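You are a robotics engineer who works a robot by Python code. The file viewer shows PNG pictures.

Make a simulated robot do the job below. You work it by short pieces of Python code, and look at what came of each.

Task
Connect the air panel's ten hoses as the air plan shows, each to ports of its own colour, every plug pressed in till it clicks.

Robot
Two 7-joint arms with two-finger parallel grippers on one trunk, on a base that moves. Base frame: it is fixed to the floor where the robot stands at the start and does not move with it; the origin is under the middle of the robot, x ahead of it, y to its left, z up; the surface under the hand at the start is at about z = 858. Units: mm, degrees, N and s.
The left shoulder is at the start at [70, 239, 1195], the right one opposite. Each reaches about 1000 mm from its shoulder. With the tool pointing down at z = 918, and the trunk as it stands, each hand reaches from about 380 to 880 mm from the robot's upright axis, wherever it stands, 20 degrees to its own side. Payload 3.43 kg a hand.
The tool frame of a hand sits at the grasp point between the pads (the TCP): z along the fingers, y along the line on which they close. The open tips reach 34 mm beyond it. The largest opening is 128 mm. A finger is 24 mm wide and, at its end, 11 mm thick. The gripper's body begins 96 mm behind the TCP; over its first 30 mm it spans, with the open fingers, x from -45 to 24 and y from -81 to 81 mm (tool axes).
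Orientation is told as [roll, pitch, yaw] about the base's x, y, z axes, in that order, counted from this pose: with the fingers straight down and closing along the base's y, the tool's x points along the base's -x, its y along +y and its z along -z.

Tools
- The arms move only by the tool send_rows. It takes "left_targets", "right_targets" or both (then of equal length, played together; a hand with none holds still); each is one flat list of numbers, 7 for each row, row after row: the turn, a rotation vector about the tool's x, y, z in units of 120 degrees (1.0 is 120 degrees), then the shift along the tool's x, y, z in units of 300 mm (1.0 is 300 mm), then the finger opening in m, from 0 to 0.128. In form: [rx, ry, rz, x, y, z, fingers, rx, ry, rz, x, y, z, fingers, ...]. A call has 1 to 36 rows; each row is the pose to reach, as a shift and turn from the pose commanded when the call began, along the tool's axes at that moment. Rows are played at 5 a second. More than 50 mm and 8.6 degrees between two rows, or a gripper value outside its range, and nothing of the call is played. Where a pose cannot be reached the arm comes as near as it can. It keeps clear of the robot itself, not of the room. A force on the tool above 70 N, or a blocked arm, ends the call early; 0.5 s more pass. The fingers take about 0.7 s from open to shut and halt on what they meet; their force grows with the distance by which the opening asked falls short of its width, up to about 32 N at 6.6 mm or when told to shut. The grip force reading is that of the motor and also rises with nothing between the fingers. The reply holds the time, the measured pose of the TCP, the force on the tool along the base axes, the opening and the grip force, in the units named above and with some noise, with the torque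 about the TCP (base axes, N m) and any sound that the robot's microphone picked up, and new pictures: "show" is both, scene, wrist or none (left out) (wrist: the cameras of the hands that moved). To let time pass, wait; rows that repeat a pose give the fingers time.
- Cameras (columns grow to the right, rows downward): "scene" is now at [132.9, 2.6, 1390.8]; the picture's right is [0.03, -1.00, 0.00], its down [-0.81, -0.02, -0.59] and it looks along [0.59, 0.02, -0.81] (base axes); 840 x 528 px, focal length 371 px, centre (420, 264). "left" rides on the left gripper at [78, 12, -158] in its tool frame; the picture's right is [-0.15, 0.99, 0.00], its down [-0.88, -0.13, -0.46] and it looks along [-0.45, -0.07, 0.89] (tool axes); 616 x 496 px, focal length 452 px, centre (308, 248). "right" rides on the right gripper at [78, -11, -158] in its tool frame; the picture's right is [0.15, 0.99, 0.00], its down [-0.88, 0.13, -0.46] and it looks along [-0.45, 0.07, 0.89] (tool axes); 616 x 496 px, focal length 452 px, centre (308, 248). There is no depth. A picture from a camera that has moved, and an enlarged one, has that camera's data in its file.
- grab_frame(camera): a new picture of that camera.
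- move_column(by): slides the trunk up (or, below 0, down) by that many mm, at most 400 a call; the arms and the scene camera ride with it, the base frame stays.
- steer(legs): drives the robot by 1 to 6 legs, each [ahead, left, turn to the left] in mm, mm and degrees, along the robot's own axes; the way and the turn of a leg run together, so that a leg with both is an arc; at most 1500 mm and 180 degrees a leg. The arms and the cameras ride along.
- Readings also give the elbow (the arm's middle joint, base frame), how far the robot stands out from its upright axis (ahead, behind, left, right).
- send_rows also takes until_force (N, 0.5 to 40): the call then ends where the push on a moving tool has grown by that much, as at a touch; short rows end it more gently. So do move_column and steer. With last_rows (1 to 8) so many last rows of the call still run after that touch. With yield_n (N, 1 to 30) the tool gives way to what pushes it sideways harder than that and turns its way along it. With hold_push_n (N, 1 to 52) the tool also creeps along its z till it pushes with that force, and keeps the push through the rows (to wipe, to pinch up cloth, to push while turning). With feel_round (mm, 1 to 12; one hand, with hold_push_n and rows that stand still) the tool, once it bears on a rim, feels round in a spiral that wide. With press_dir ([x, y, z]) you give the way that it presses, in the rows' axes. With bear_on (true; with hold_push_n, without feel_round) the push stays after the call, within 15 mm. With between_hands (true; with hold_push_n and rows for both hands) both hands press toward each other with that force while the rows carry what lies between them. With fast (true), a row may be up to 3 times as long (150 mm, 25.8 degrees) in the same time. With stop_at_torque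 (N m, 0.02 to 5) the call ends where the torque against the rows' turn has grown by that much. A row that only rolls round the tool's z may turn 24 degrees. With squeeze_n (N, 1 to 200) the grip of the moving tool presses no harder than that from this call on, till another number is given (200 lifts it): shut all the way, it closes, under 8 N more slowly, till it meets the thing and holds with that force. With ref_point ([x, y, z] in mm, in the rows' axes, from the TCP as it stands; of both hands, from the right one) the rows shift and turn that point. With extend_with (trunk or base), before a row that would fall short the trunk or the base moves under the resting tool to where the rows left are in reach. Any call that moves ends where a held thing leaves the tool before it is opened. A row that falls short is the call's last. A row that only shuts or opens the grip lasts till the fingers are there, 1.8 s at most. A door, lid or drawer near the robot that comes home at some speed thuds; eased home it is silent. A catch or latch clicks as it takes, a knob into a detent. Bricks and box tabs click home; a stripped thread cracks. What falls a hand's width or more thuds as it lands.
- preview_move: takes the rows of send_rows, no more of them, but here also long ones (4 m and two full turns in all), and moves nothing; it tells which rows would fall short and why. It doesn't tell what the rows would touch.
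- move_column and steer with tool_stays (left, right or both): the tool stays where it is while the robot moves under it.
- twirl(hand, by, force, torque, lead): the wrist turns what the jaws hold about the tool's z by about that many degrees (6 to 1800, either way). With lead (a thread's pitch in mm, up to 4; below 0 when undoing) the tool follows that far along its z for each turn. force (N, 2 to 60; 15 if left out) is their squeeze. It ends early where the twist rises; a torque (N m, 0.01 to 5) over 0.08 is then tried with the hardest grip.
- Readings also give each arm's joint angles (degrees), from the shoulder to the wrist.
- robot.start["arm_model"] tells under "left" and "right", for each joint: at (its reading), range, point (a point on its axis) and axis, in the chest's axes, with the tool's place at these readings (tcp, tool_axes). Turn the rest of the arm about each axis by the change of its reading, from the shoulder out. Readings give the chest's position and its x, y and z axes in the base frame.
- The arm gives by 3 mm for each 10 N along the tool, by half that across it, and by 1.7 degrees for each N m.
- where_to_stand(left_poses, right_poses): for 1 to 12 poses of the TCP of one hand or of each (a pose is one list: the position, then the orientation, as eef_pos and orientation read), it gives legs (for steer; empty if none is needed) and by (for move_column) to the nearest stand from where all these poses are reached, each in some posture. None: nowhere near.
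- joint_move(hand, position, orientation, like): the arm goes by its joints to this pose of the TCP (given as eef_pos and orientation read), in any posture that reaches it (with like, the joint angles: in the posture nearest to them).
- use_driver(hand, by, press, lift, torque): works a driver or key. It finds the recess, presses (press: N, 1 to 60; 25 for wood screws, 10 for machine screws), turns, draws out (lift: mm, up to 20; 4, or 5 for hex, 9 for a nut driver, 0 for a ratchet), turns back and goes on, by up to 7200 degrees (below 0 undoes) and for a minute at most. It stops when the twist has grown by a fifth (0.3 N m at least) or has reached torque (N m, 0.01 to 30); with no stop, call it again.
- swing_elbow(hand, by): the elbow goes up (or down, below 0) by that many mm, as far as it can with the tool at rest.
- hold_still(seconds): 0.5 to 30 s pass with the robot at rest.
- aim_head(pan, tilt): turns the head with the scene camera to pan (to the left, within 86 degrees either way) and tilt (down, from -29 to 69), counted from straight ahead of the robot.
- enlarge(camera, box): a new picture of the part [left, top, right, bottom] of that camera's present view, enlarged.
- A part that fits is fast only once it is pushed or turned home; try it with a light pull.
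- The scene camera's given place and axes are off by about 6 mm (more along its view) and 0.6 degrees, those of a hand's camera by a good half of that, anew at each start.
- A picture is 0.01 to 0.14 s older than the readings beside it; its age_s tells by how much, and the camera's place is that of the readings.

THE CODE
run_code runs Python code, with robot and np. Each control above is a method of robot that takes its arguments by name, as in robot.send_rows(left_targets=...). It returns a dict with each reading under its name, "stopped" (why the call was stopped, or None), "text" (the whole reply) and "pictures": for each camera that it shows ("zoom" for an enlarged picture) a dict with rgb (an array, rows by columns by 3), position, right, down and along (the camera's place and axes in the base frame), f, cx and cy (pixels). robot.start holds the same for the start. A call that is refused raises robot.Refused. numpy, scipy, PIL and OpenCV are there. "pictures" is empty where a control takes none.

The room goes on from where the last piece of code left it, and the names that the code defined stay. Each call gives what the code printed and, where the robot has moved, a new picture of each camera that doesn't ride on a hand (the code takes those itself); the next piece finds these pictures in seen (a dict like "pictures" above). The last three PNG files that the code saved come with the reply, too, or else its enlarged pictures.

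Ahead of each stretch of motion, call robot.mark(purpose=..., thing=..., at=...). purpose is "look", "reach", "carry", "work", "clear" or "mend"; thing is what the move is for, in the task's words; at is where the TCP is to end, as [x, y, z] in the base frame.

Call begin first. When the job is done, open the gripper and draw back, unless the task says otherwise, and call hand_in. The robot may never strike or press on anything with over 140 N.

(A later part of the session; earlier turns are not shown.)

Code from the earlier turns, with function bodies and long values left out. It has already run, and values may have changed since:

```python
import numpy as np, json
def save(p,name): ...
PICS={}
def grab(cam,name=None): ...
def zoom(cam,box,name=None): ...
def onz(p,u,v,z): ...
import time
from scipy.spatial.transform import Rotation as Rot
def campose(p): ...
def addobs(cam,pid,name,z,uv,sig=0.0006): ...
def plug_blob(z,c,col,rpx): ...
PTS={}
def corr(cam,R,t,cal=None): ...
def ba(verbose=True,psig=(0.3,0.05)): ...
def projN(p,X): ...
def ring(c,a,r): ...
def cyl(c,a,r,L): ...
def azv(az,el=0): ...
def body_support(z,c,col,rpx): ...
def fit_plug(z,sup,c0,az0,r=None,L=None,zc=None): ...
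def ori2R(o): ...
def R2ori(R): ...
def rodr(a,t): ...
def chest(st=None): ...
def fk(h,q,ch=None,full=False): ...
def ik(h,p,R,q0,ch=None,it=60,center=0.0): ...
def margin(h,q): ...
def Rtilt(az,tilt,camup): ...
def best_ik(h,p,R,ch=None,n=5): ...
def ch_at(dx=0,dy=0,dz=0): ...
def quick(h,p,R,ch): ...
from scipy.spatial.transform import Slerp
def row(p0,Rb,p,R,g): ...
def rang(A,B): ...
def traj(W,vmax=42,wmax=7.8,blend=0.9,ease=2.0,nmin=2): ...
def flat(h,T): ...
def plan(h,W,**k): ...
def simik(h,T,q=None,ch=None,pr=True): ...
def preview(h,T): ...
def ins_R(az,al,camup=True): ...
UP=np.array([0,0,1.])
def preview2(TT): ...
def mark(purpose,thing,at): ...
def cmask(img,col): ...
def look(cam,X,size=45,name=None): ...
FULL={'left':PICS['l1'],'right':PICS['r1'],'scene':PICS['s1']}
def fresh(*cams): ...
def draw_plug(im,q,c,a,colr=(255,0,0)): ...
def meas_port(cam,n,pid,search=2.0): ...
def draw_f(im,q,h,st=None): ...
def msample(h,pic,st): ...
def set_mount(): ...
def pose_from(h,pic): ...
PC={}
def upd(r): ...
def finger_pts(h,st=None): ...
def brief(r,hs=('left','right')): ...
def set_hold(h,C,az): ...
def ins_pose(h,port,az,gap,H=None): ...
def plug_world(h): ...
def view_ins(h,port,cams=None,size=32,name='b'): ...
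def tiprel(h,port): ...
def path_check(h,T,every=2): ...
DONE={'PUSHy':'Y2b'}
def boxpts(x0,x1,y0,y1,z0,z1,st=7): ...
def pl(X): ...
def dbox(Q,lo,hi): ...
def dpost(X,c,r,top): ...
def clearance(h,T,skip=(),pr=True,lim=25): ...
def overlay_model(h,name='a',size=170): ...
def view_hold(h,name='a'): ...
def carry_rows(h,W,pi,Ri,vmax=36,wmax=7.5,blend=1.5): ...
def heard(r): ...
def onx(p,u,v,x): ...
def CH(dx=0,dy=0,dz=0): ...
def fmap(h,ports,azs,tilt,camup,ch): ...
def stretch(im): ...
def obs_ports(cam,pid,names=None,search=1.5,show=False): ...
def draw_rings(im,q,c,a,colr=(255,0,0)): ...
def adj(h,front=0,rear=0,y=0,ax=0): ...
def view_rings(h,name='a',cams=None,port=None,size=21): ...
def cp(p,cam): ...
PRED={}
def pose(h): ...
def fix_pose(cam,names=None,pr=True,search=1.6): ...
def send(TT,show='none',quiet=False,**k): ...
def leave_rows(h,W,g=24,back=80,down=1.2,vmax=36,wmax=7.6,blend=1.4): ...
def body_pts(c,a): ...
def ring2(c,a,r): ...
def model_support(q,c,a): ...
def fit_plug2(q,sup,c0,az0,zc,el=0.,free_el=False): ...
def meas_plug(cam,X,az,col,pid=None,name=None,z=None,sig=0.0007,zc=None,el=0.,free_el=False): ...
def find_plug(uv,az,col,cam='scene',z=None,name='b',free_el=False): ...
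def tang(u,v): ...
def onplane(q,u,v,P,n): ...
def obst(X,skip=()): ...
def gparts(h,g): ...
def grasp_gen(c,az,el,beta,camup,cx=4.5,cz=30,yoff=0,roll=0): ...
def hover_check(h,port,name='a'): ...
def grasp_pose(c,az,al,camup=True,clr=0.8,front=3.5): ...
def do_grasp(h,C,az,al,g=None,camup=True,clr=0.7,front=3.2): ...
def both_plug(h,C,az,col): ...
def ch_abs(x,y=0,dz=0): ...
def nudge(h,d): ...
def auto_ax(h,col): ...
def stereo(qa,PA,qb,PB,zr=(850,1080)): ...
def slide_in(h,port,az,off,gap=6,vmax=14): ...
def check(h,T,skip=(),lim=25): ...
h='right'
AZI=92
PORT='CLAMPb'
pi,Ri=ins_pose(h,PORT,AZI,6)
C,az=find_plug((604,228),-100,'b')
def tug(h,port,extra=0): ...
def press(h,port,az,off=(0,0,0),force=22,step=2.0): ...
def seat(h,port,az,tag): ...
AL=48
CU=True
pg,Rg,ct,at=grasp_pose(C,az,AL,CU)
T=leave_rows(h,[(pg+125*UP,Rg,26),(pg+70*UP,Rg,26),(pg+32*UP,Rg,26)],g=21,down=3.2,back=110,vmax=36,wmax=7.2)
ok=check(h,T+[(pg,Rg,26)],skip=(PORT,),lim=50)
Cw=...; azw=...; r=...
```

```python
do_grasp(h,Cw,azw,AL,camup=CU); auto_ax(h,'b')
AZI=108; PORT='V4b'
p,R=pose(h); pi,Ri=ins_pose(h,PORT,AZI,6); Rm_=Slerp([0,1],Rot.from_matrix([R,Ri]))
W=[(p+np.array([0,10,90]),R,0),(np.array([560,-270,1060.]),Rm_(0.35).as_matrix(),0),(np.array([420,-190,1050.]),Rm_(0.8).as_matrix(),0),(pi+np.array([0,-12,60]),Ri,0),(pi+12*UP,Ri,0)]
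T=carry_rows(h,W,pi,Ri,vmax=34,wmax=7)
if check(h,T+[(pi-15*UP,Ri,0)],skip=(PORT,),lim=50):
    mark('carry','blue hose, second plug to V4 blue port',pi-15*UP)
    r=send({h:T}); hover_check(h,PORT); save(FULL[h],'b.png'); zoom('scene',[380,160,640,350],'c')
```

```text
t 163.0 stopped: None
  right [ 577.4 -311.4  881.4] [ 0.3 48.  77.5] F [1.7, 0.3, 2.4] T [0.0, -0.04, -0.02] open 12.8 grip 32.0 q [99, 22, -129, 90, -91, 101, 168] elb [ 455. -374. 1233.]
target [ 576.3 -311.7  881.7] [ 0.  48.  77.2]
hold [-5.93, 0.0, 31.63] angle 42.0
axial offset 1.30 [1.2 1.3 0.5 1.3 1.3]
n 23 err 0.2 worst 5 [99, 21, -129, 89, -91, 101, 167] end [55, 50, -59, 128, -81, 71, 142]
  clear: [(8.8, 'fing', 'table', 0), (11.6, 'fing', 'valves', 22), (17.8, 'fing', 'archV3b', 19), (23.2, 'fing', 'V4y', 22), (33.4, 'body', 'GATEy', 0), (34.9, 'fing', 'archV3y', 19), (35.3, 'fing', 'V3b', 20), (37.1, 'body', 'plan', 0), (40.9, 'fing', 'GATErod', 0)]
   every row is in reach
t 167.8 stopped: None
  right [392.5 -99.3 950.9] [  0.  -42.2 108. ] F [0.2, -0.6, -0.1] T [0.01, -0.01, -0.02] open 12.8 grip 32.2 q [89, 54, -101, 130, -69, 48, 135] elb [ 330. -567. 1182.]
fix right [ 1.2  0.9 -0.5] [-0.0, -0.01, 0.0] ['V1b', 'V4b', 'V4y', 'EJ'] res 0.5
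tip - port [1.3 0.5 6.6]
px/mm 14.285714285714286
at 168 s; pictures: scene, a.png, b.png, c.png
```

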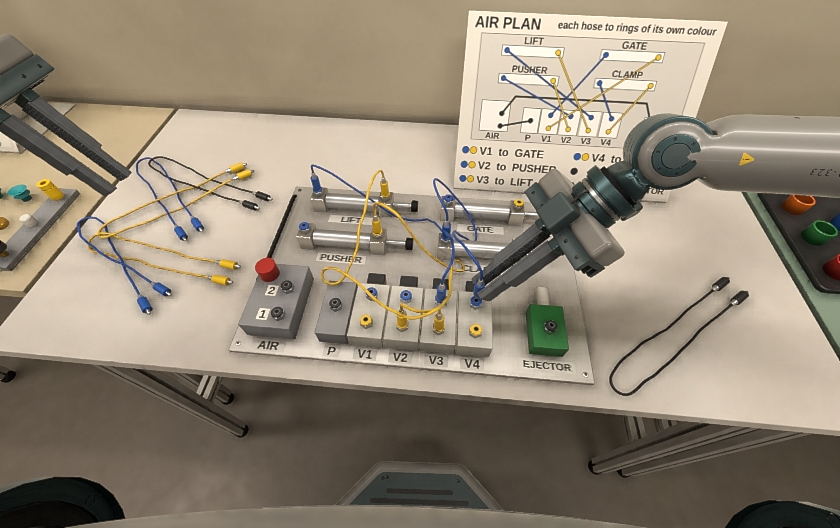

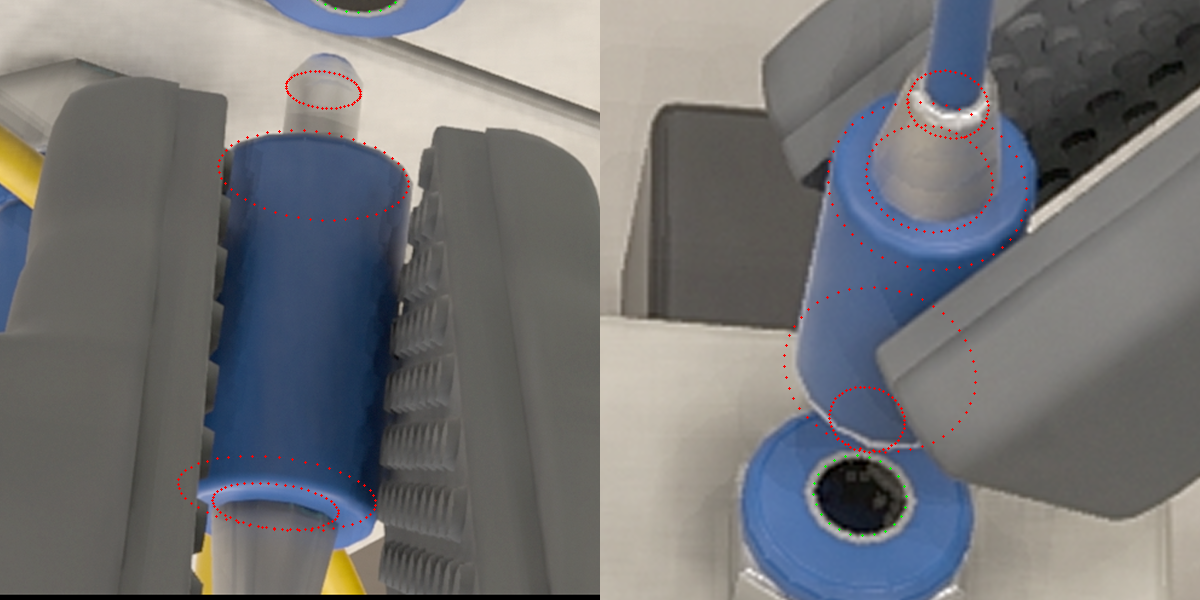

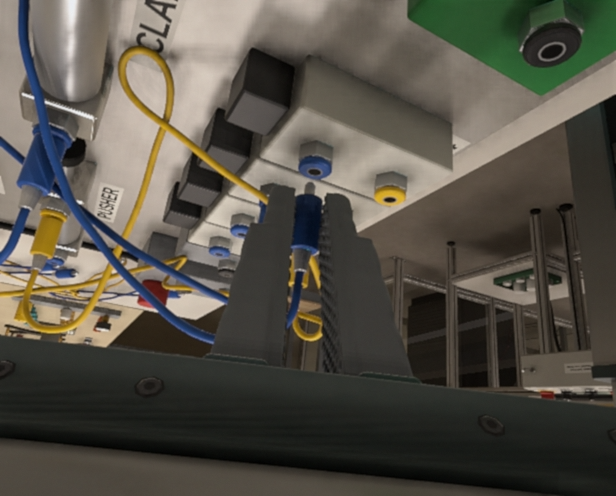

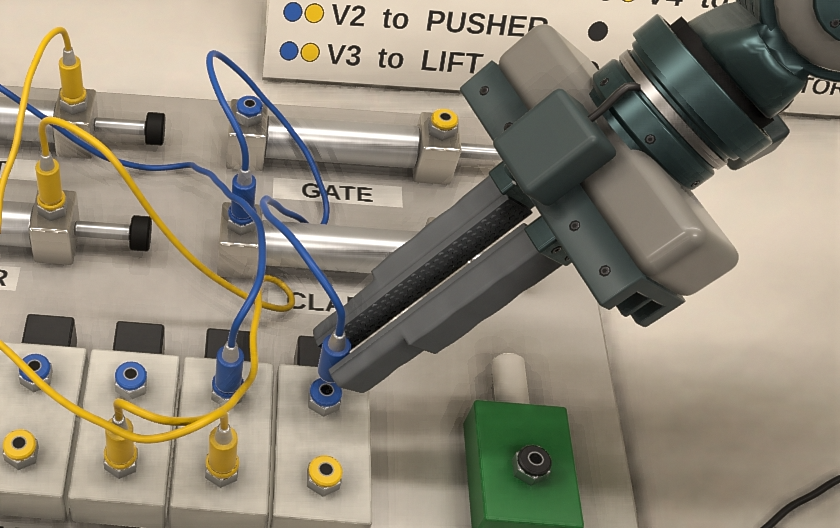

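```python
adj(h,front=0.8,rear=0.5,ax=-0.6)
mark('work','press the blue plug into the V4 blue port',pi-15*UP)
ok=seat(h,PORT,AZI,'B4a'); print(ok)
fix_pose('scene'); zoom('scene',[60,130,300,330],'a'); grab('left','b');
```

```text
t 171.2 stopped: stopped in row 14 (right hand): the force on the tool changed by as much as was asked; the commanded pose now lies on the row's line, as far along as the tool got
  right [391.8 -99.5 933.6] [ -0.  -43.3 108.1] F [-0.8, 1.7, 2.4] T [0.1, 0.07, 0.06] open 12.8 grip 31.7 q [87, 54, -101, 129, -70, 46, 133] elb [ 327. -568. 1167.]
  >> heard: snap
tip - port [-0.7 -0.7 -9.2] ['heard: snap']
tug: mean force [0.22, 1.38, -3.04] rise 0.2 []
True
fix scene [-0.   0.  -0.1] [-0.0, 0.0, -0.0] 14 res 1.1
at 172 s; pictures: scene, a.png, b.png
```

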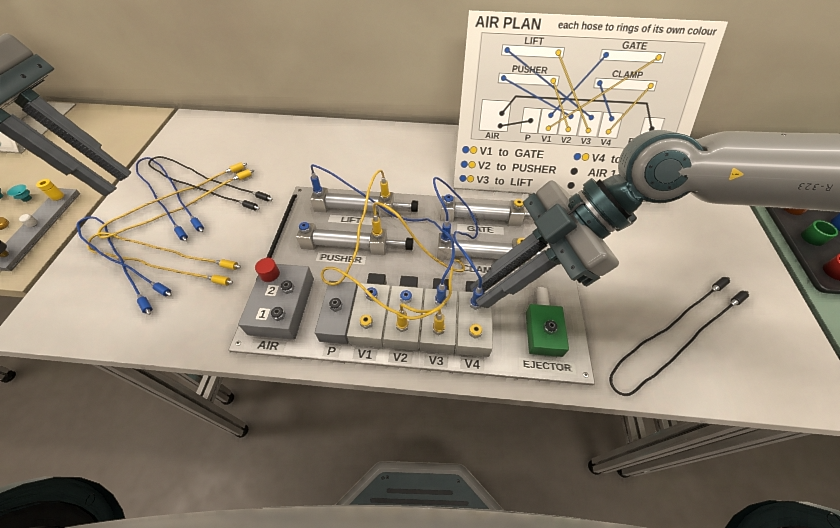

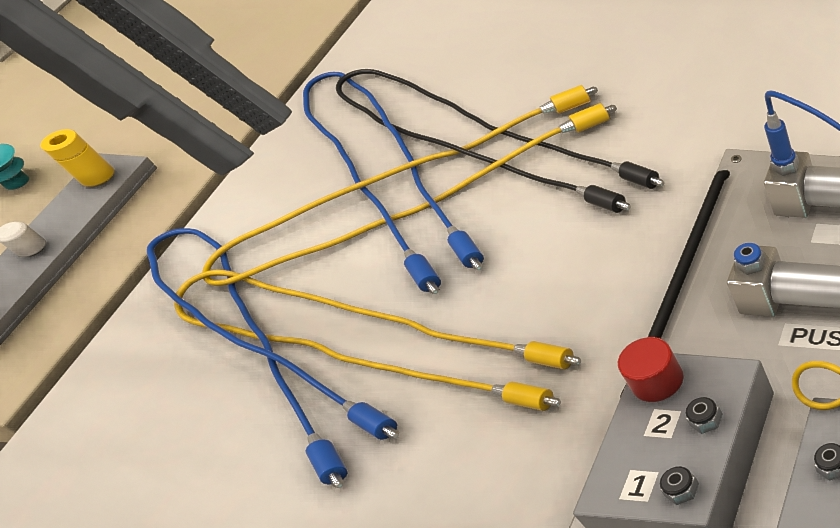

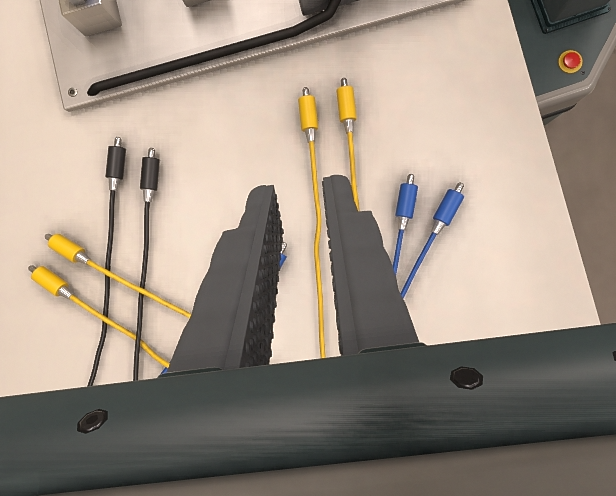

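```python
h='right'; p,R=pose(h); Rp=Rtilt(-70,10,True)
TR=leave_rows(h,[(np.array([440,-500,1040.]),Rp,21.5)],g=21,down=1.3,back=120,vmax=36,wmax=6)
simik(h,TR); clearance(h,TR,skip=(PORT,))
h='left'; AL=48; CU=True
C,az=find_plug(PTS['B3b'],-118,'b',name='c')
pg,Rg,ct,at=grasp_pose(C,az,AL,CU)
TL=plan(h,[(pg+90*UP,Rg,21.5),(pg+32*UP,Rg,21.5)],vmax=22,wmax=4,blend=1.5)
simik(h,TL+[(pg,Rg,21.5)]); clearance(h,TL)
pv=preview2({'left':TL,'right':TR}); print(pv)
sq=cp(FULL['scene'],'scene'); zq=cp(PICS['a'],'scene')
for n,uv in dict(B3apex=(160,238),cross=(228,272),B3aY4b=(268,338),Y4apex=(178,305),B2apex=(315,80),K1apex=(345,80),peg=(95,175),pegbar=(150,160)).items(): print(n,onz(zq,*uv,853))
if pv.startswith('every'):
    mark('reach','blue hose for V2 to PUSHER, first plug',pg)
    r=send({'left':TL,'right':TR}); save(FULL[h],'a.png')
    Cw,azw=find_plug(C,az,'b',cam=h,name='b'); print(Cw-C)
```

```text
n 17 err 0.0 worst 16 [117, 79, -107, 120, -90, 99, 109] end [117, 79, -107, 120, -90, 99, 109]
  clear: [(9.5, 'fing', 'valves', 0), (19.1, 'fing', 'V4y', 0)]
plug scene [415.1 430.4 856.1] az -117.4 res 0.33 el -0.0
n 12 err 0.0 worst 21 [85, 77, -92, 91, -46, 94, -103] end [74, 75, -92, 87, -48, 88, -113]
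  clear: []
every row is in reach
B3apex [562. 648. 853.]
cross [532.5 583.8 853. ]
B3aY4b [477.6 528.4 853. ]
Y4apex [502.9 602.4 853. ]
B2apex [735.1 618.3 853. ]
K1apex [735.9 594.  853. ]
peg [622.4 731.3 853. ]
pegbar [639.5 699.4 853. ]
t 176.0 stopped: None
  left [423.3 447.5 912.8] [ 0.1 47.6 62.5] F [1.3, -0.2, 0.5] T [0.01, 0.02, 0.0] open 20.6 grip 0.1 q [79, 76, -95, 90, -47, 89, -110] elb [ 179.  651. 1164.]
  right [ 436.8 -499.3 1045.2] [  0.1  10.  109.6] F [0.4, 0.0, 0.4] T [0.0, -0.02, 0.02] open 20.9 grip 0.1 q [108, 80, -95, 121, -91, 103, 110] elb [ 150. -656. 1221.]
plug left [414.8 429.7 856.1] az -117.9 res 0.22 el 0.0
[-0.3 -0.7  0. ]
at 176 s; pictures: scene, c.png, a.png, b.png
```

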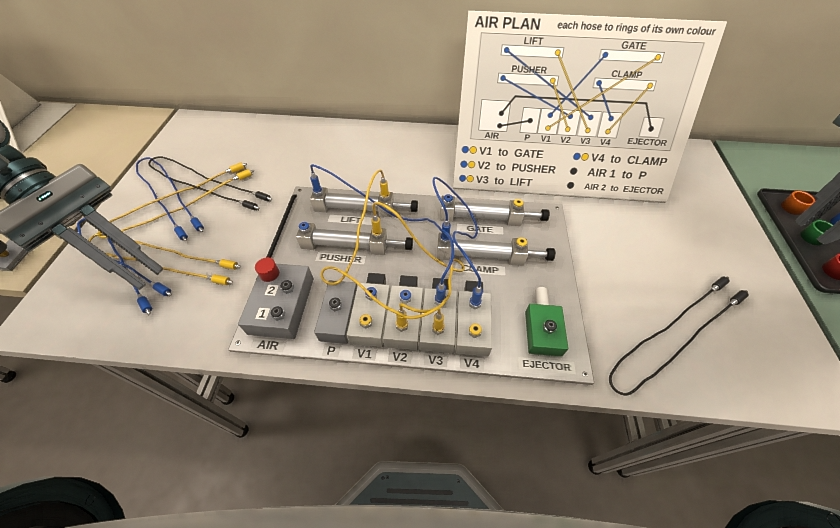

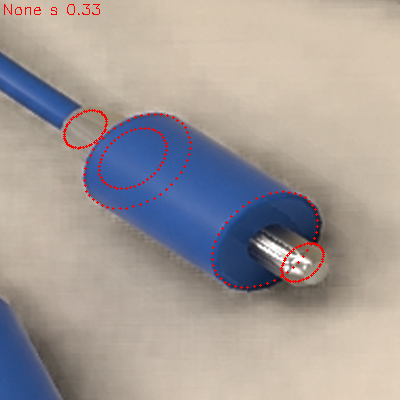

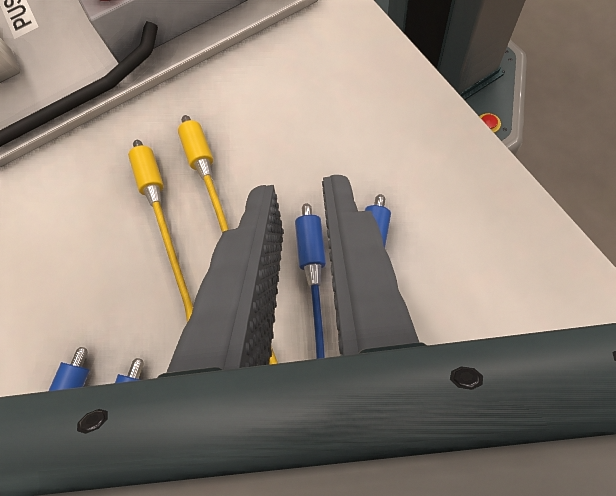

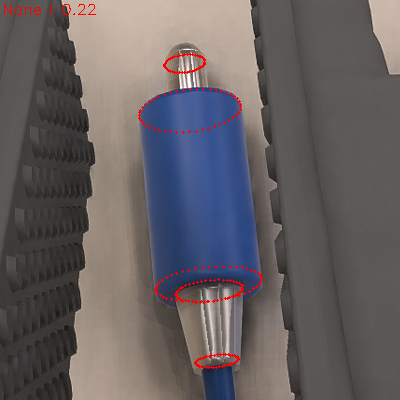

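```python
def Rtr(az,tilt,roll): return Rtilt(az,tilt,True)@Rot.from_euler('z',roll,degrees=True).as_matrix()
do_grasp(h,Cw,azw,AL,camup=CU); auto_ax(h,'b')
p,R=pose(h)
for sgn in (1,-1):
    W=[(p+np.array([10,5,80]),R,0),(np.array([520,430,1090.]),Rtr(-85,50,sgn*20),0),(np.array([660,370,1200.]),Rtr(-50,55,sgn*45),0)]
    T=plan(h,W,vmax=26,wmax=6,blend=1.8); print(sgn); check(h,T)
    pi,Ri=ins_pose(h,'V2b',-115,6)
    W2=W+[(np.array([560,200,1200.]),Rtr(-60,50,sgn*110),0),(pi+100*UP,Ri,0),(pi,Ri,0)]
    simik(h,plan(h,W2)); print(preview(h,W2))
```

```text
t 178.1 stopped: None
  left [424.  446.7 882.3] [-0.3 48.3 61.7] F [0.3, 0.4, 0.0] T [0.01, -0.03, -0.01] open 12.2 grip 31.8 q [76, 75, -95, 88, -47, 87, -114] elb [ 186.  644. 1154.]
target [424.  447.  881.7] [ 0.  48.  62.1]
hold [-6.15, 0.0, 31.59] angle 41.7
axial offset 0.75 [0.7 0.8 0.7 0.7 0.7]
1
n 19 err 0.0 worst 21 [82, 76, -92, 88, -45, 94, -108] end [97, 68, -77, 92, -63, 59, -72]
  clear: [(7.8, 'fing', 'table', 0)]
   every row is in reach
n 39 err 105.0 worst 1 [51, 29, -17, 122, -78, 100, -171] end [111, 36, -131, 139, -111, 19, -171]
left hand would fall short: row 5, 6 (row 5: joint 6, 7 at its end (1 is at the shoulder); short by 80.0 mm and 37.0 degrees; another posture of the arm reaches the last pose; with extend_with the robot looks for a place from which the rows are in reach)
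-1
n 23 err 0.0 worst 20 [83, 76, -91, 87, -44, 95, -103] end [103, 68, -85, 92, -60, 57, 16]
  clear: [(7.8, 'fing', 'table', 0)]
   every row is in reach
n 34 err 0.0 worst 20 [99, 45, -99, 124, -56, 52, 132] end [92, 44, -104, 123, -64, 47, 130]
left hand would fall short: row 5, 6 (row 5: joint 6, 7 at its end (1 is at the shoulder); short by 27.0 mm and 34.0 degrees; another posture of the arm reaches the last pose; with extend_with the robot looks for a place from which the rows are in reach)
at 178 s; pictures: scene, 1137_zoom.png
```

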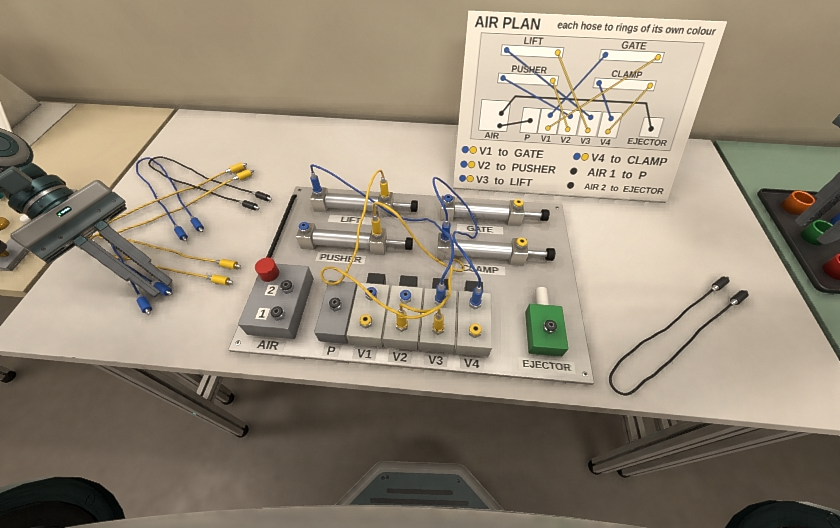

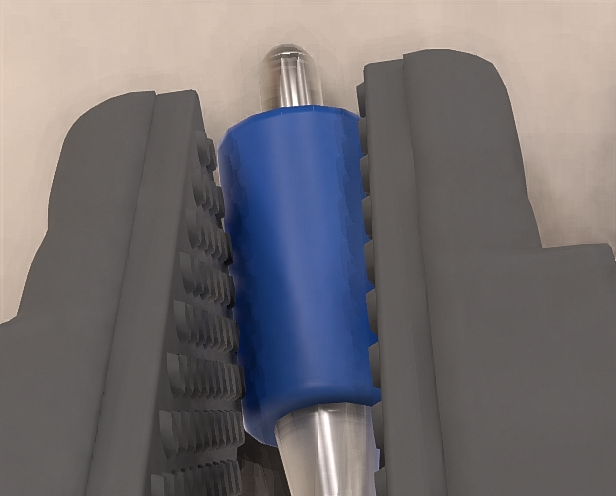

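```python
W=[(p+np.array([10,5,80]),R,0),(np.array([520,430,1090.]),Rtr(-90,50,-25),0),(np.array([640,370,1190.]),Rtr(-65,55,-55),0)]
T=plan(h,W,vmax=26,wmax=6,blend=1.8)
if check(h,T):
    mark('carry','blue hose out of the heap, first plug to V2 blue port',ins_pose(h,'V2b',-115,-9)[0])
    r=send({h:T}); fresh('scene'); save(FULL[h],'a.png'); zoom('scene',[0,0,420,350],'b')
```

```text
n 22 err 0.0 worst 20 [84, 76, -92, 87, -44, 95, -102] end [102, 67, -86, 85, -47, 67, 6]
  clear: [(7.9, 'fing', 'table', 0)]
   every row is in reach
t 183.0 stopped: None
  left [ 640.9  370.2 1190. ] [  49.3   28.  -176.5] F [0.0, 0.5, -0.3] T [0.0, -0.02, -0.01] open 12.1 grip 32.8 q [107, 67, -93, 86, -44, 65, 5] elb [ 236.  622. 1246.]
at 183 s; pictures: scene, a.png, b.png
```

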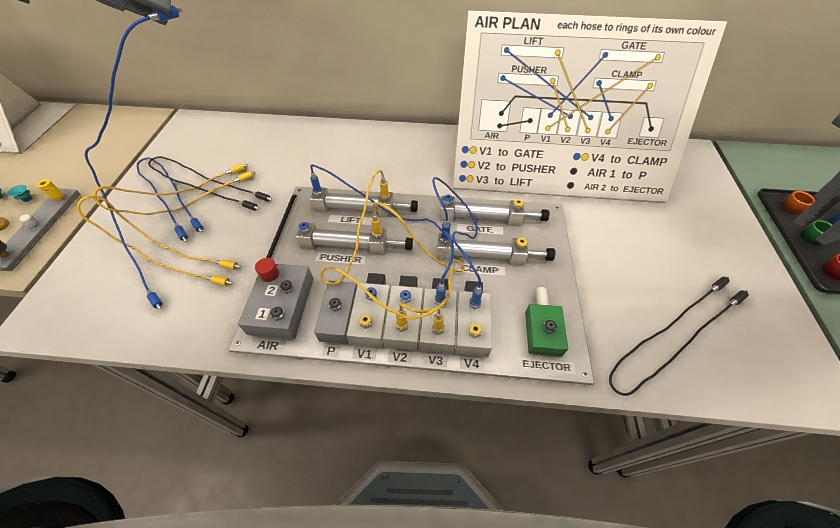

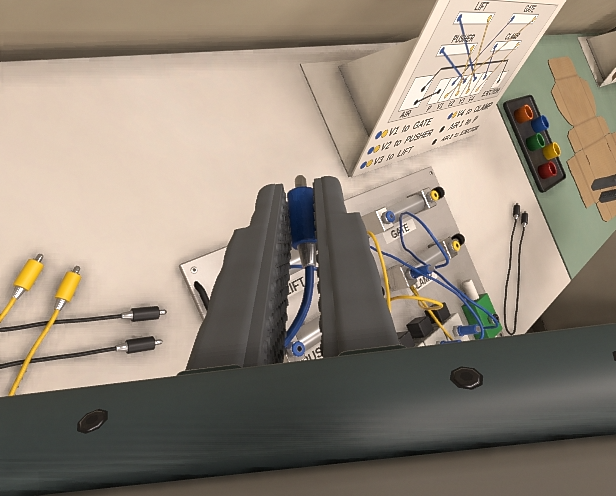

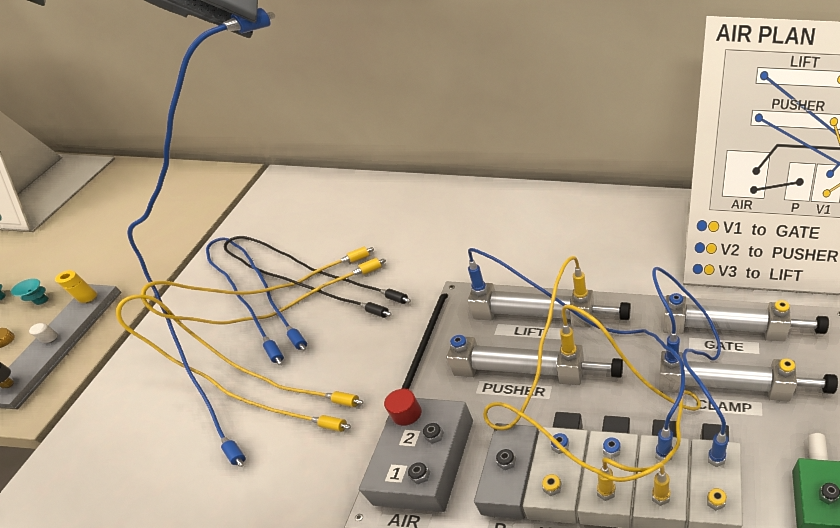

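```python
W=[(np.array([700,370,1320.]),Rtr(-60,60,-75),0),(np.array([760,290,1350.]),Rtr(-55,60,-90),0)]
T=plan(h,W,vmax=18,wmax=5,blend=1.8)
if check(h,T):
    r=send({h:T}); fresh('scene'); save(FULL[h],'a.png'); zoom('scene',[0,0,420,350],'b')
```

```text
n 16 err 0.0 worst 44 [114, 56, -90, 67, -42, 71, 29] end [116, 45, -92, 62, -46, 64, 52]
  clear: []
   every row is in reach
t 187.6 stopped: None
  left [ 760.3  291.3 1349.4] [  59.9    0.2 -145.1] F [0.2, 0.5, 0.0] T [0.02, 0.0, 0.03] open 12.1 grip 33.0 q [118, 46, -96, 63, -43, 62, 51] elb [ 333.  527. 1340.]
at 188 s; pictures: scene, a.png, b.png
```

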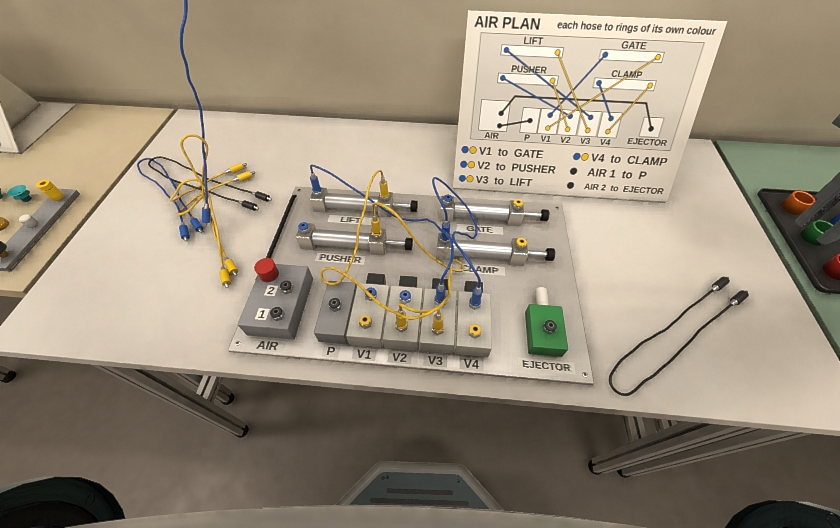

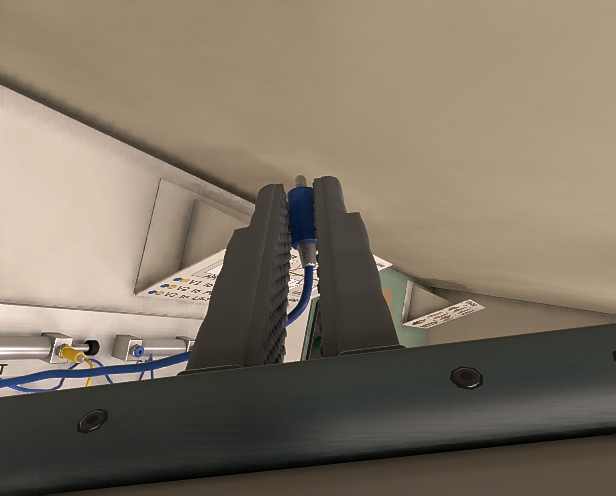

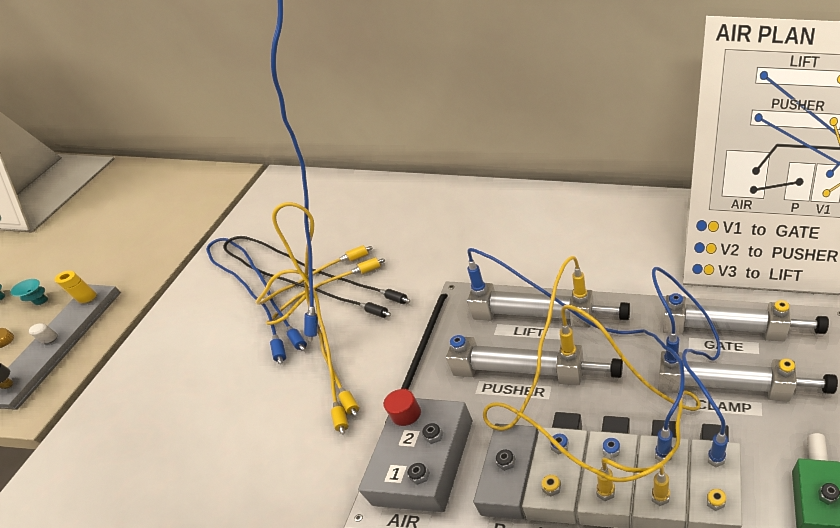

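```python
zoom('scene',[130,120,290,300],'a'); zoom('scene',[160,150,240,240],'b'); grab('right','c')
p,R=pose(h); print(plug_world(h))
```

```text
(array([ 771.5,  265.5, 1333. ]), array([ 0.9, -0.1, -0.4]))
at 188 s; pictures: a.png, b.png, c.png
```

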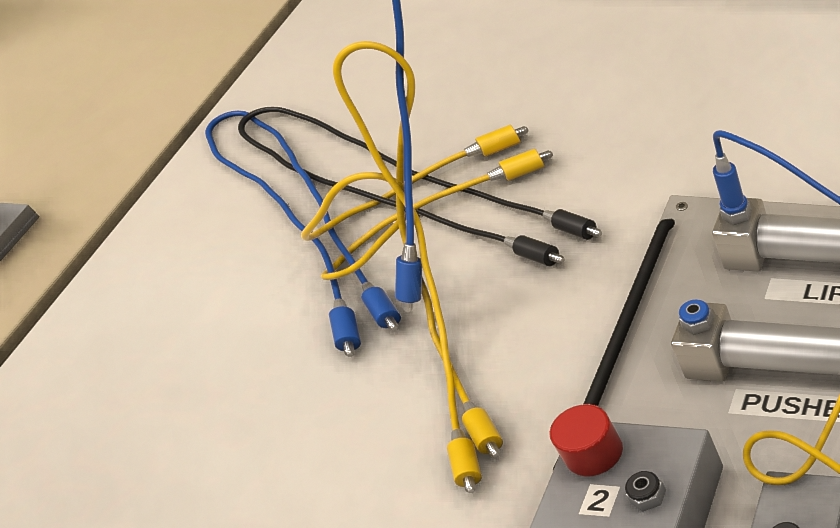

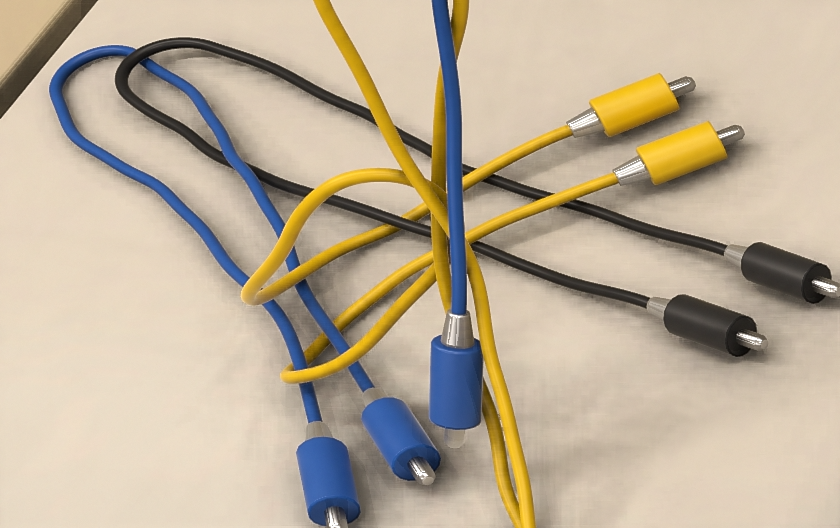

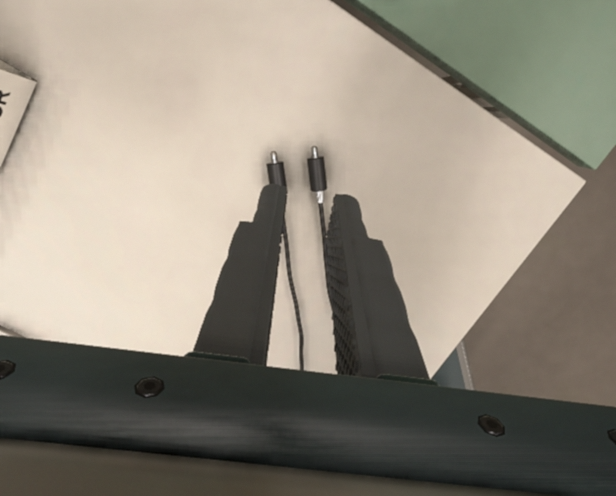

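```python
W=[(np.array([800,270,1460.]),Rtr(-48,72,-100),0)]
T=plan(h,W,vmax=12,wmax=4)
if check(h,T):
    r=send({h:T}); fresh('scene'); zoom('scene',[90,40,330,300],'b')
```

```text
n 12 err 0.0 worst 49 [120, 38, -90, 51, -44, 57, 65] end [120, 38, -90, 51, -44, 57, 65]
  clear: []
   every row is in reach
t 190.5 stopped: None
  left [ 800.6  269.2 1460.4] [  71.8   -9.8 -134.8] F [-0.5, 0.1, -0.7] T [-0.02, 0.0, 0.04] open 12.1 grip 32.4 q [122, 39, -96, 53, -39, 55, 64] elb [ 348.  481. 1380.]
at 192 s; pictures: scene, b.png
```

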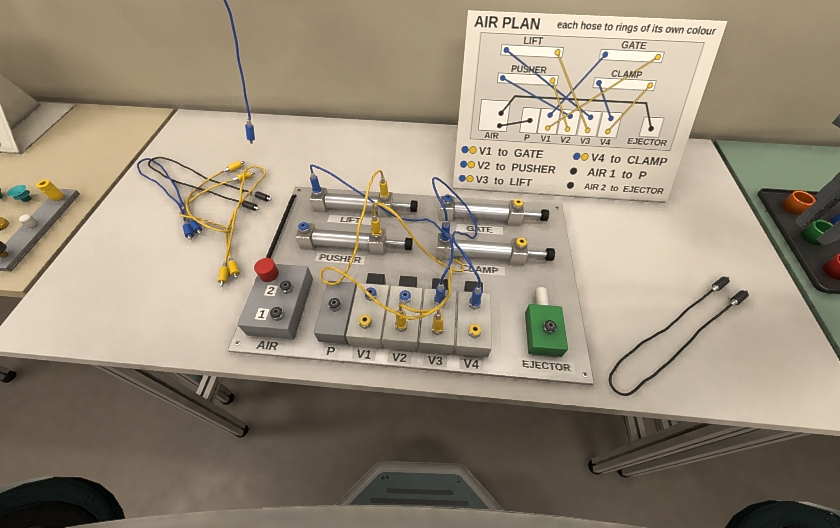

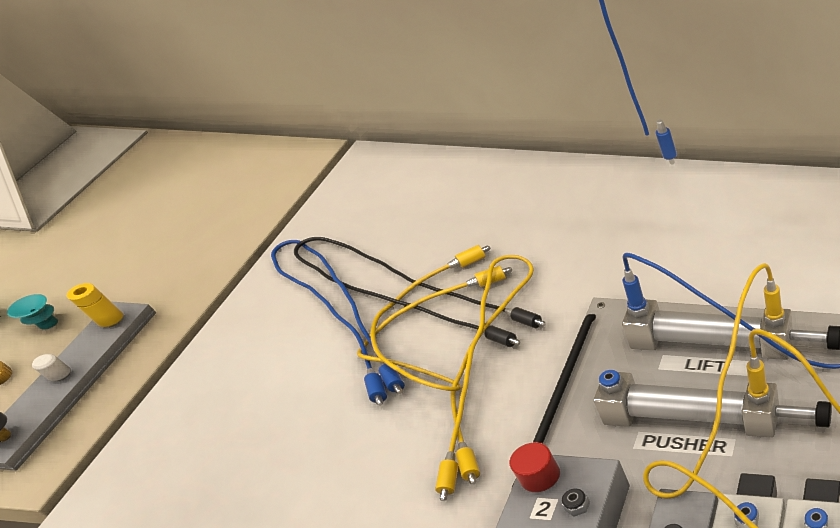

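```python
PORT='V2b'
for k in range(3):
    time.sleep(2.5); g=grab('scene')
PC.clear(); FULL['scene']=g
for AZI in (-115,-125,-135):
    pi,Ri=ins_pose(h,PORT,AZI,6); tl=np.degrees(np.arccos(-Ri[2,2]))
    ph=pi+55*UP
    W=[(np.array([790,255,1330.]),Rtr(-55,62,-115),0),(np.array([630,190,1265.]),Rtr(-72,54,-140),0),(np.array([470,110,1130.]),Rtr(-98,46,-168),0),(ph+40*UP,Ri,0),(ph,Ri,0)]
    T=plan(h,W,vmax=26,wmax=6,blend=1.8); print(AZI); check(h,T+[(pi-15*UP,Ri,0)],skip=(PORT,),lim=40)
save(g,'a.png')
```

```text
-115
n 31 err 0.0 worst 20 [103, 44, -107, 124, -55, 47, 128] end [95, 43, -111, 123, -62, 42, 126]
  clear: [(11.0, 'fing', 'valves', 30), (15.2, 'fing', 'archV2y', 30), (15.8, 'body', 'archPUSHy', 30), (19.5, 'fing', 'V1b', 30), (20.7, 'fing', 'V2y', 30), (29.7, 'fing', 'archV3b', 30), (35.4, 'fing', 'V3b', 30), (37.0, 'fing', 'V1y', 30)]
   every row is in reach
-125
n 31 err 0.0 worst 25 [100, 41, -104, 119, -50, 55, 117] end [93, 40, -107, 118, -57, 51, 115]
  clear: [(10.6, 'body', 'archPUSHy', 30), (11.0, 'fing', 'valves', 30), (17.5, 'fing', 'archV2y', 30), (18.0, 'fing', 'V1b', 30), (21.4, 'fing', 'V2y', 30), (27.4, 'fing', 'archV3b', 30), (32.4, 'fing', 'V3b', 30), (35.2, 'fing', 'archPUSHy', 30), (39.4, 'fing', 'V1y', 30)]
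   every row is in reach
-135
n 31 err 0.0 worst 27 [110, 52, -101, 117, -44, 55, 120] end [91, 37, -105, 113, -53, 59, 105]
  clear: [(11.0, 'fing', 'valves', 30), (13.2, 'body', 'archPUSHy', 30), (17.7, 'fing', 'V1b', 30), (19.6, 'fing', 'archV2y', 30), (22.9, 'fing', 'V2y', 30), (25.3, 'fing', 'archV3b', 30), (28.8, 'fing', 'archPUSHy', 30), (29.8, 'fing', 'V3b', 30)]
   every row is in reach
at 207 s; pictures: scene, a.png
```

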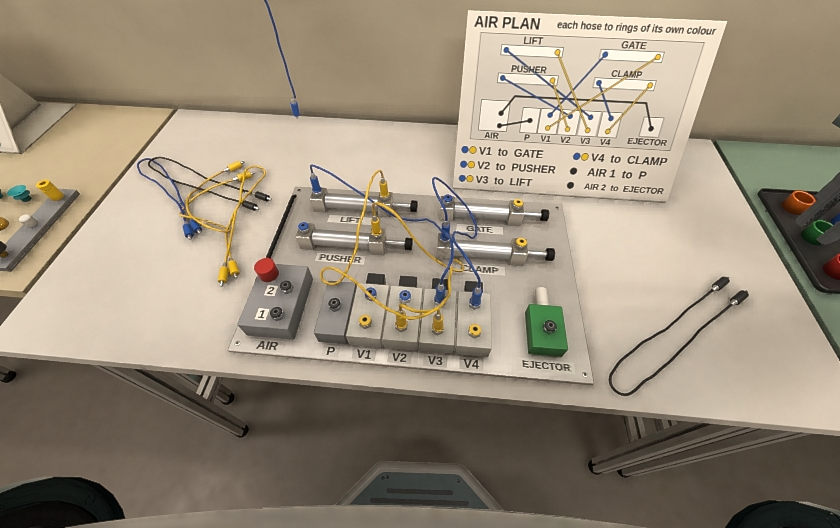

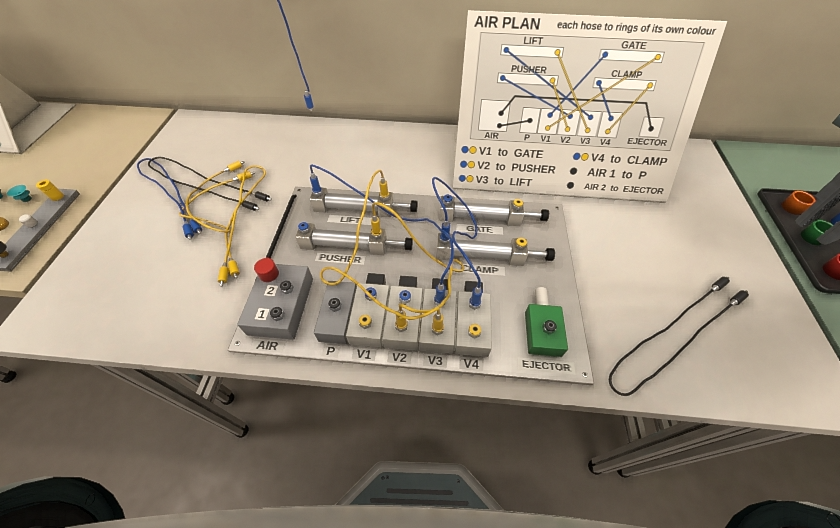

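```python
AZI=-113
pi,Ri=ins_pose(h,PORT,AZI,6); ph=pi+50*UP+np.array([6,3,0])
W=[(np.array([795,265,1320.]),Rtr(-55,62,-115),0),(np.array([640,205,1255.]),Rtr(-72,54,-140),0),(np.array([480,120,1120.]),Rtr(-98,46,-168),0),(ph+35*UP,Ri,0),(ph,Ri,0)]
T=plan(h,W,vmax=26,wmax=6,blend=1.8)
if check(h,T,skip=(PORT,),lim=40):
    r=send({h:T}); fix_pose('scene'); fix_pose(h); save(FULL[h],'a.png'); zoom('scene',[240,130,520,350],'b'); print(tiprel(h,PORT))
```

```text
n 30 err 0.0 worst 20 [102, 45, -107, 124, -56, 46, 130] end [101, 45, -107, 124, -57, 46, 130]
  clear: [(19.4, 'fing', 'archV2y', 29), (32.0, 'fing', 'archV3b', 29)]
   every row is in reach
t 217.9 stopped: None
  left [405.5  56.2 998.6] [  -0.1  -41.7 -113.1] F [1.0, -0.4, 0.6] T [0.0, -0.04, 0.0] open 12.1 grip 31.8 q [114, 40, -123, 126, -45, 36, 119] elb [ 370.  498. 1312.]
fix scene [ 0.  0. -0.] [0.0, 0.01, -0.0] 14 res 1.0
fix left [ 0.8  0.9 -0.5] [0.0, -0.02, 0.01] ['CLAMPy', 'V1b', 'V2b', 'V1y'] res 0.4
[ 5.1  4.5 54.8]
at 218 s; pictures: scene, a.png, b.png
```

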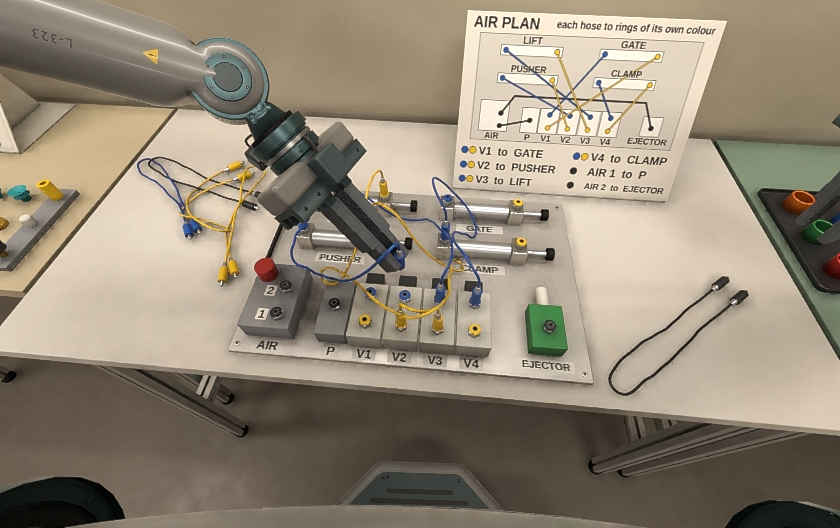

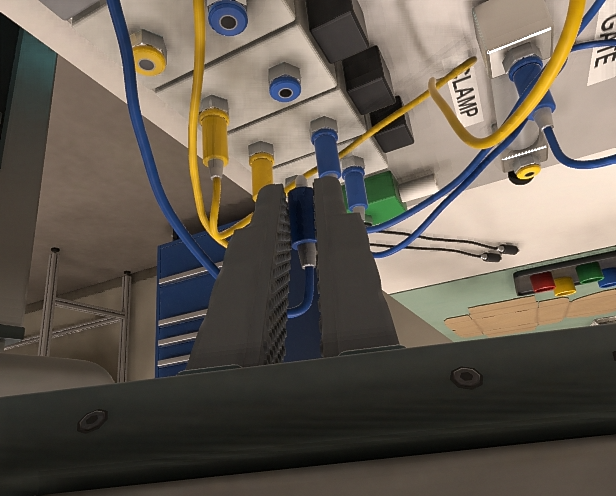

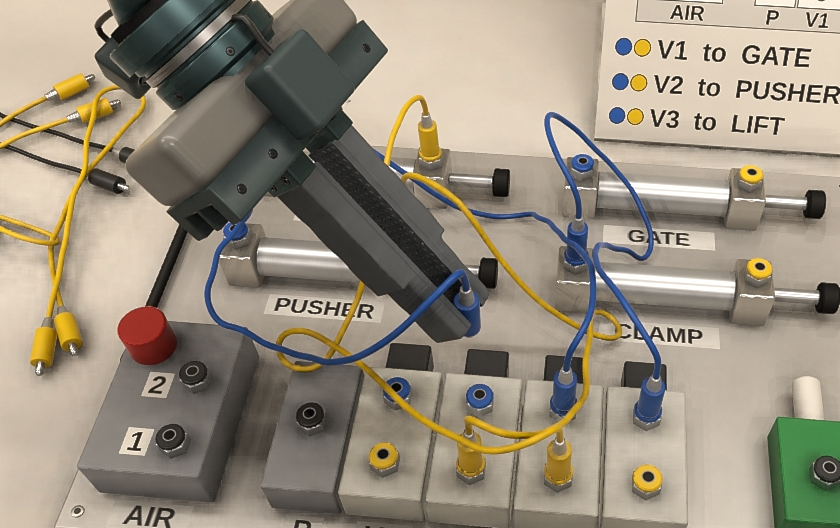

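```python
auto_ax(h,'b')
pi,Ri=ins_pose(h,PORT,AZI,6)
T=plan(h,[(pi+25*UP,Ri,0),(pi,Ri,0)],vmax=14,ease=1.5,blend=0.7)+[(pi,Ri,0)]
r=send({h:T}); hover_check(h,PORT); save(FULL[h],'b.png')
```

```text
axial offset -0.25 [-0.3 -0.2 -0.3 -0.3  5. ]
t 219.5 stopped: None
  left [400.6  52.5 949.6] [  -0.1  -41.7 -113.1] F [-0.1, -0.1, -0.4] T [-0.01, -0.03, 0.01] open 12.1 grip 32.2 q [110, 38, -127, 126, -50, 31, 119] elb [ 387.  490. 1288.]
fix left [ 0.9  0.2 -0.1] [-0.0, -0.0, 0.0] ['V1b', 'V2b', 'V1y'] res 0.8
tip - port [0.3 0.1 6.4]
px/mm 14.285714285714286
at 220 s; pictures: scene, a.png, b.png
```

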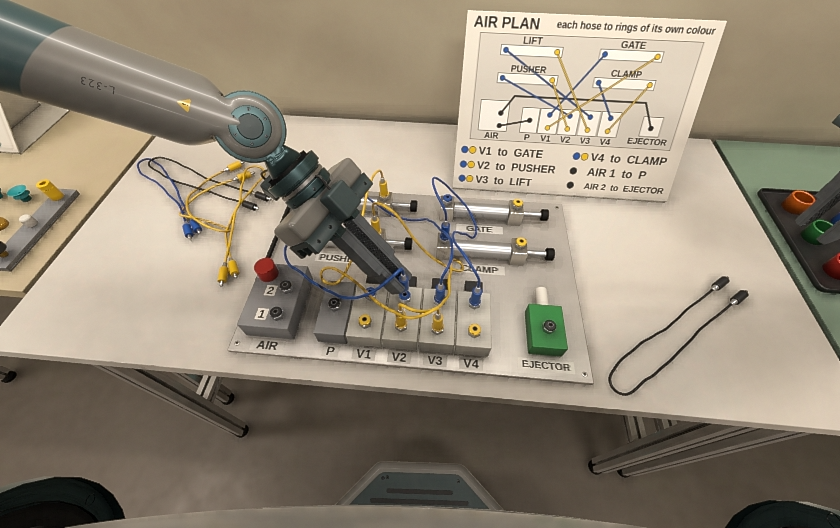

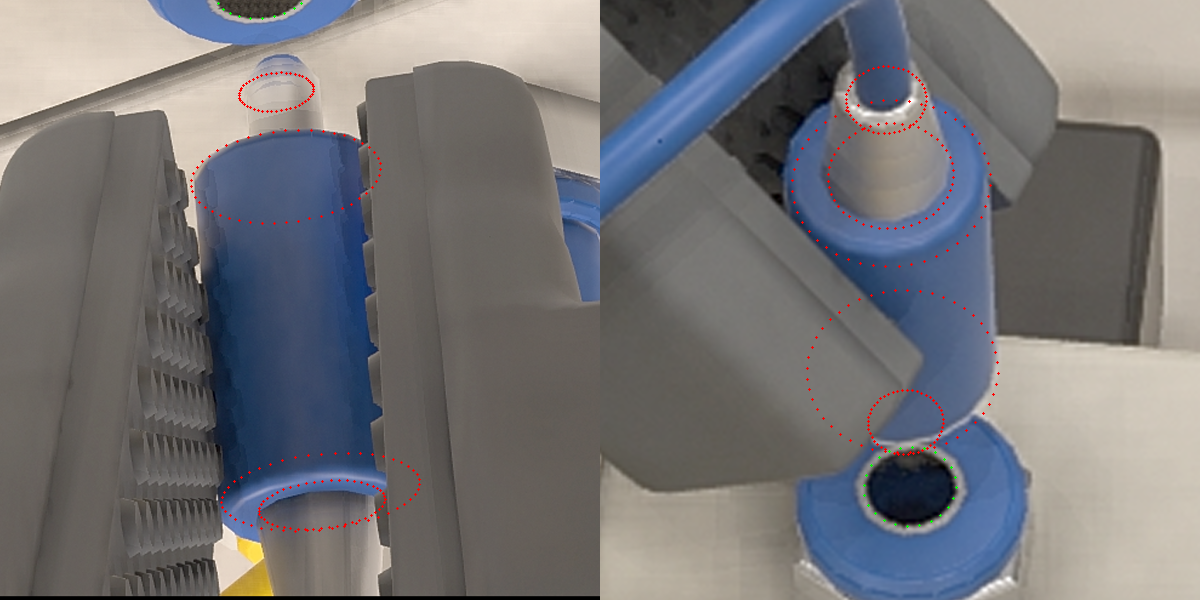

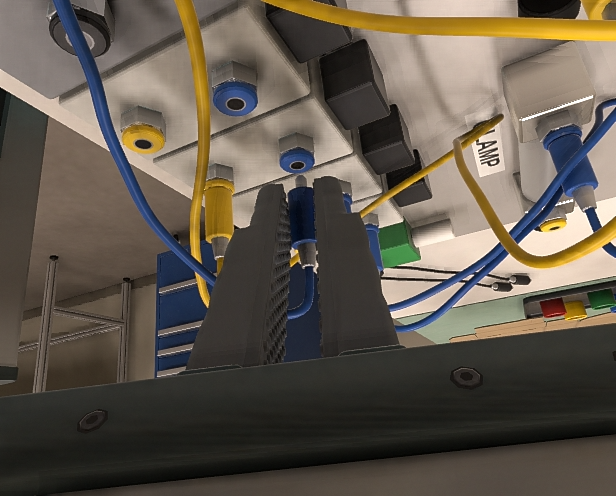

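```python
mark('work','press the blue plug into the V2 blue port',pi-15*UP)
ok=seat(h,PORT,AZI,'B3b'); print(ok)
if ok:
    p,R=pose(h); Rp=Rtilt(30,20,True)
    T=leave_rows(h,[(np.array([640,250,1075.]),Rp,24)],g=20,down=1.3,back=150,vmax=34,wmax=6)
    if check(h,T,skip=(PORT,),lim=40):
        mark('reach','blue hose for V2 to PUSHER, second plug',[700,250,882])
        r=send({h:T}); fix_pose('scene'); save(FULL[h],'a.png'); zoom('scene',[220,130,520,350],'b')
```

```text
t 222.8 stopped: stopped in row 14 (left hand): the force on the tool changed by as much as was asked; the commanded pose now lies on the row's line, as far along as the tool got
  left [400.2  51.7 933.4] [  -0.7  -42.3 -112.5] F [-1.9, -1.3, 3.4] T [-0.08, 0.1, -0.06] open 12.1 grip 32.1 q [107, 38, -127, 125, -50, 30, 117] elb [ 392.  486. 1276.]
  >> heard: snap
tip - port [-1.4 -1.2 -9.4] ['heard: snap']
tug: mean force [-2.28, -1.26, -3.56] rise 0.8 []
True
n 21 err 0.0 worst 20 [106, 38, -126, 124, -52, 31, 119] end [115, 39, -110, 102, -92, 83, 92]
  clear: [(9.8, 'fing', 'valves', 0), (11.7, 'fing', 'archV2y', 2), (16.2, 'fing', 'V2y', 0), (17.0, 'body', 'archPUSHy', 0), (20.3, 'fing', 'V1b', 0), (29.8, 'fing', 'archV3b', 0), (32.8, 'fing', 'V1y', 2), (34.6, 'fing', 'V3b', 0)]
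   every row is in reach
t 228.9 stopped: None
  left [ 638.2  250.9 1076.9] [   0.2   20.1 -149.6] F [0.4, -1.2, 0.8] T [-0.03, 0.01, -0.02] open 23.0 grip 0.0 q [126, 35, -125, 104, -85, 72, 93] elb [ 356.  463. 1387.]
fix scene [ 0. -0. -0.] [0.0, 0.0, -0.0] 15 res 0.9
at 229 s; pictures: scene, a.png, b.png
```

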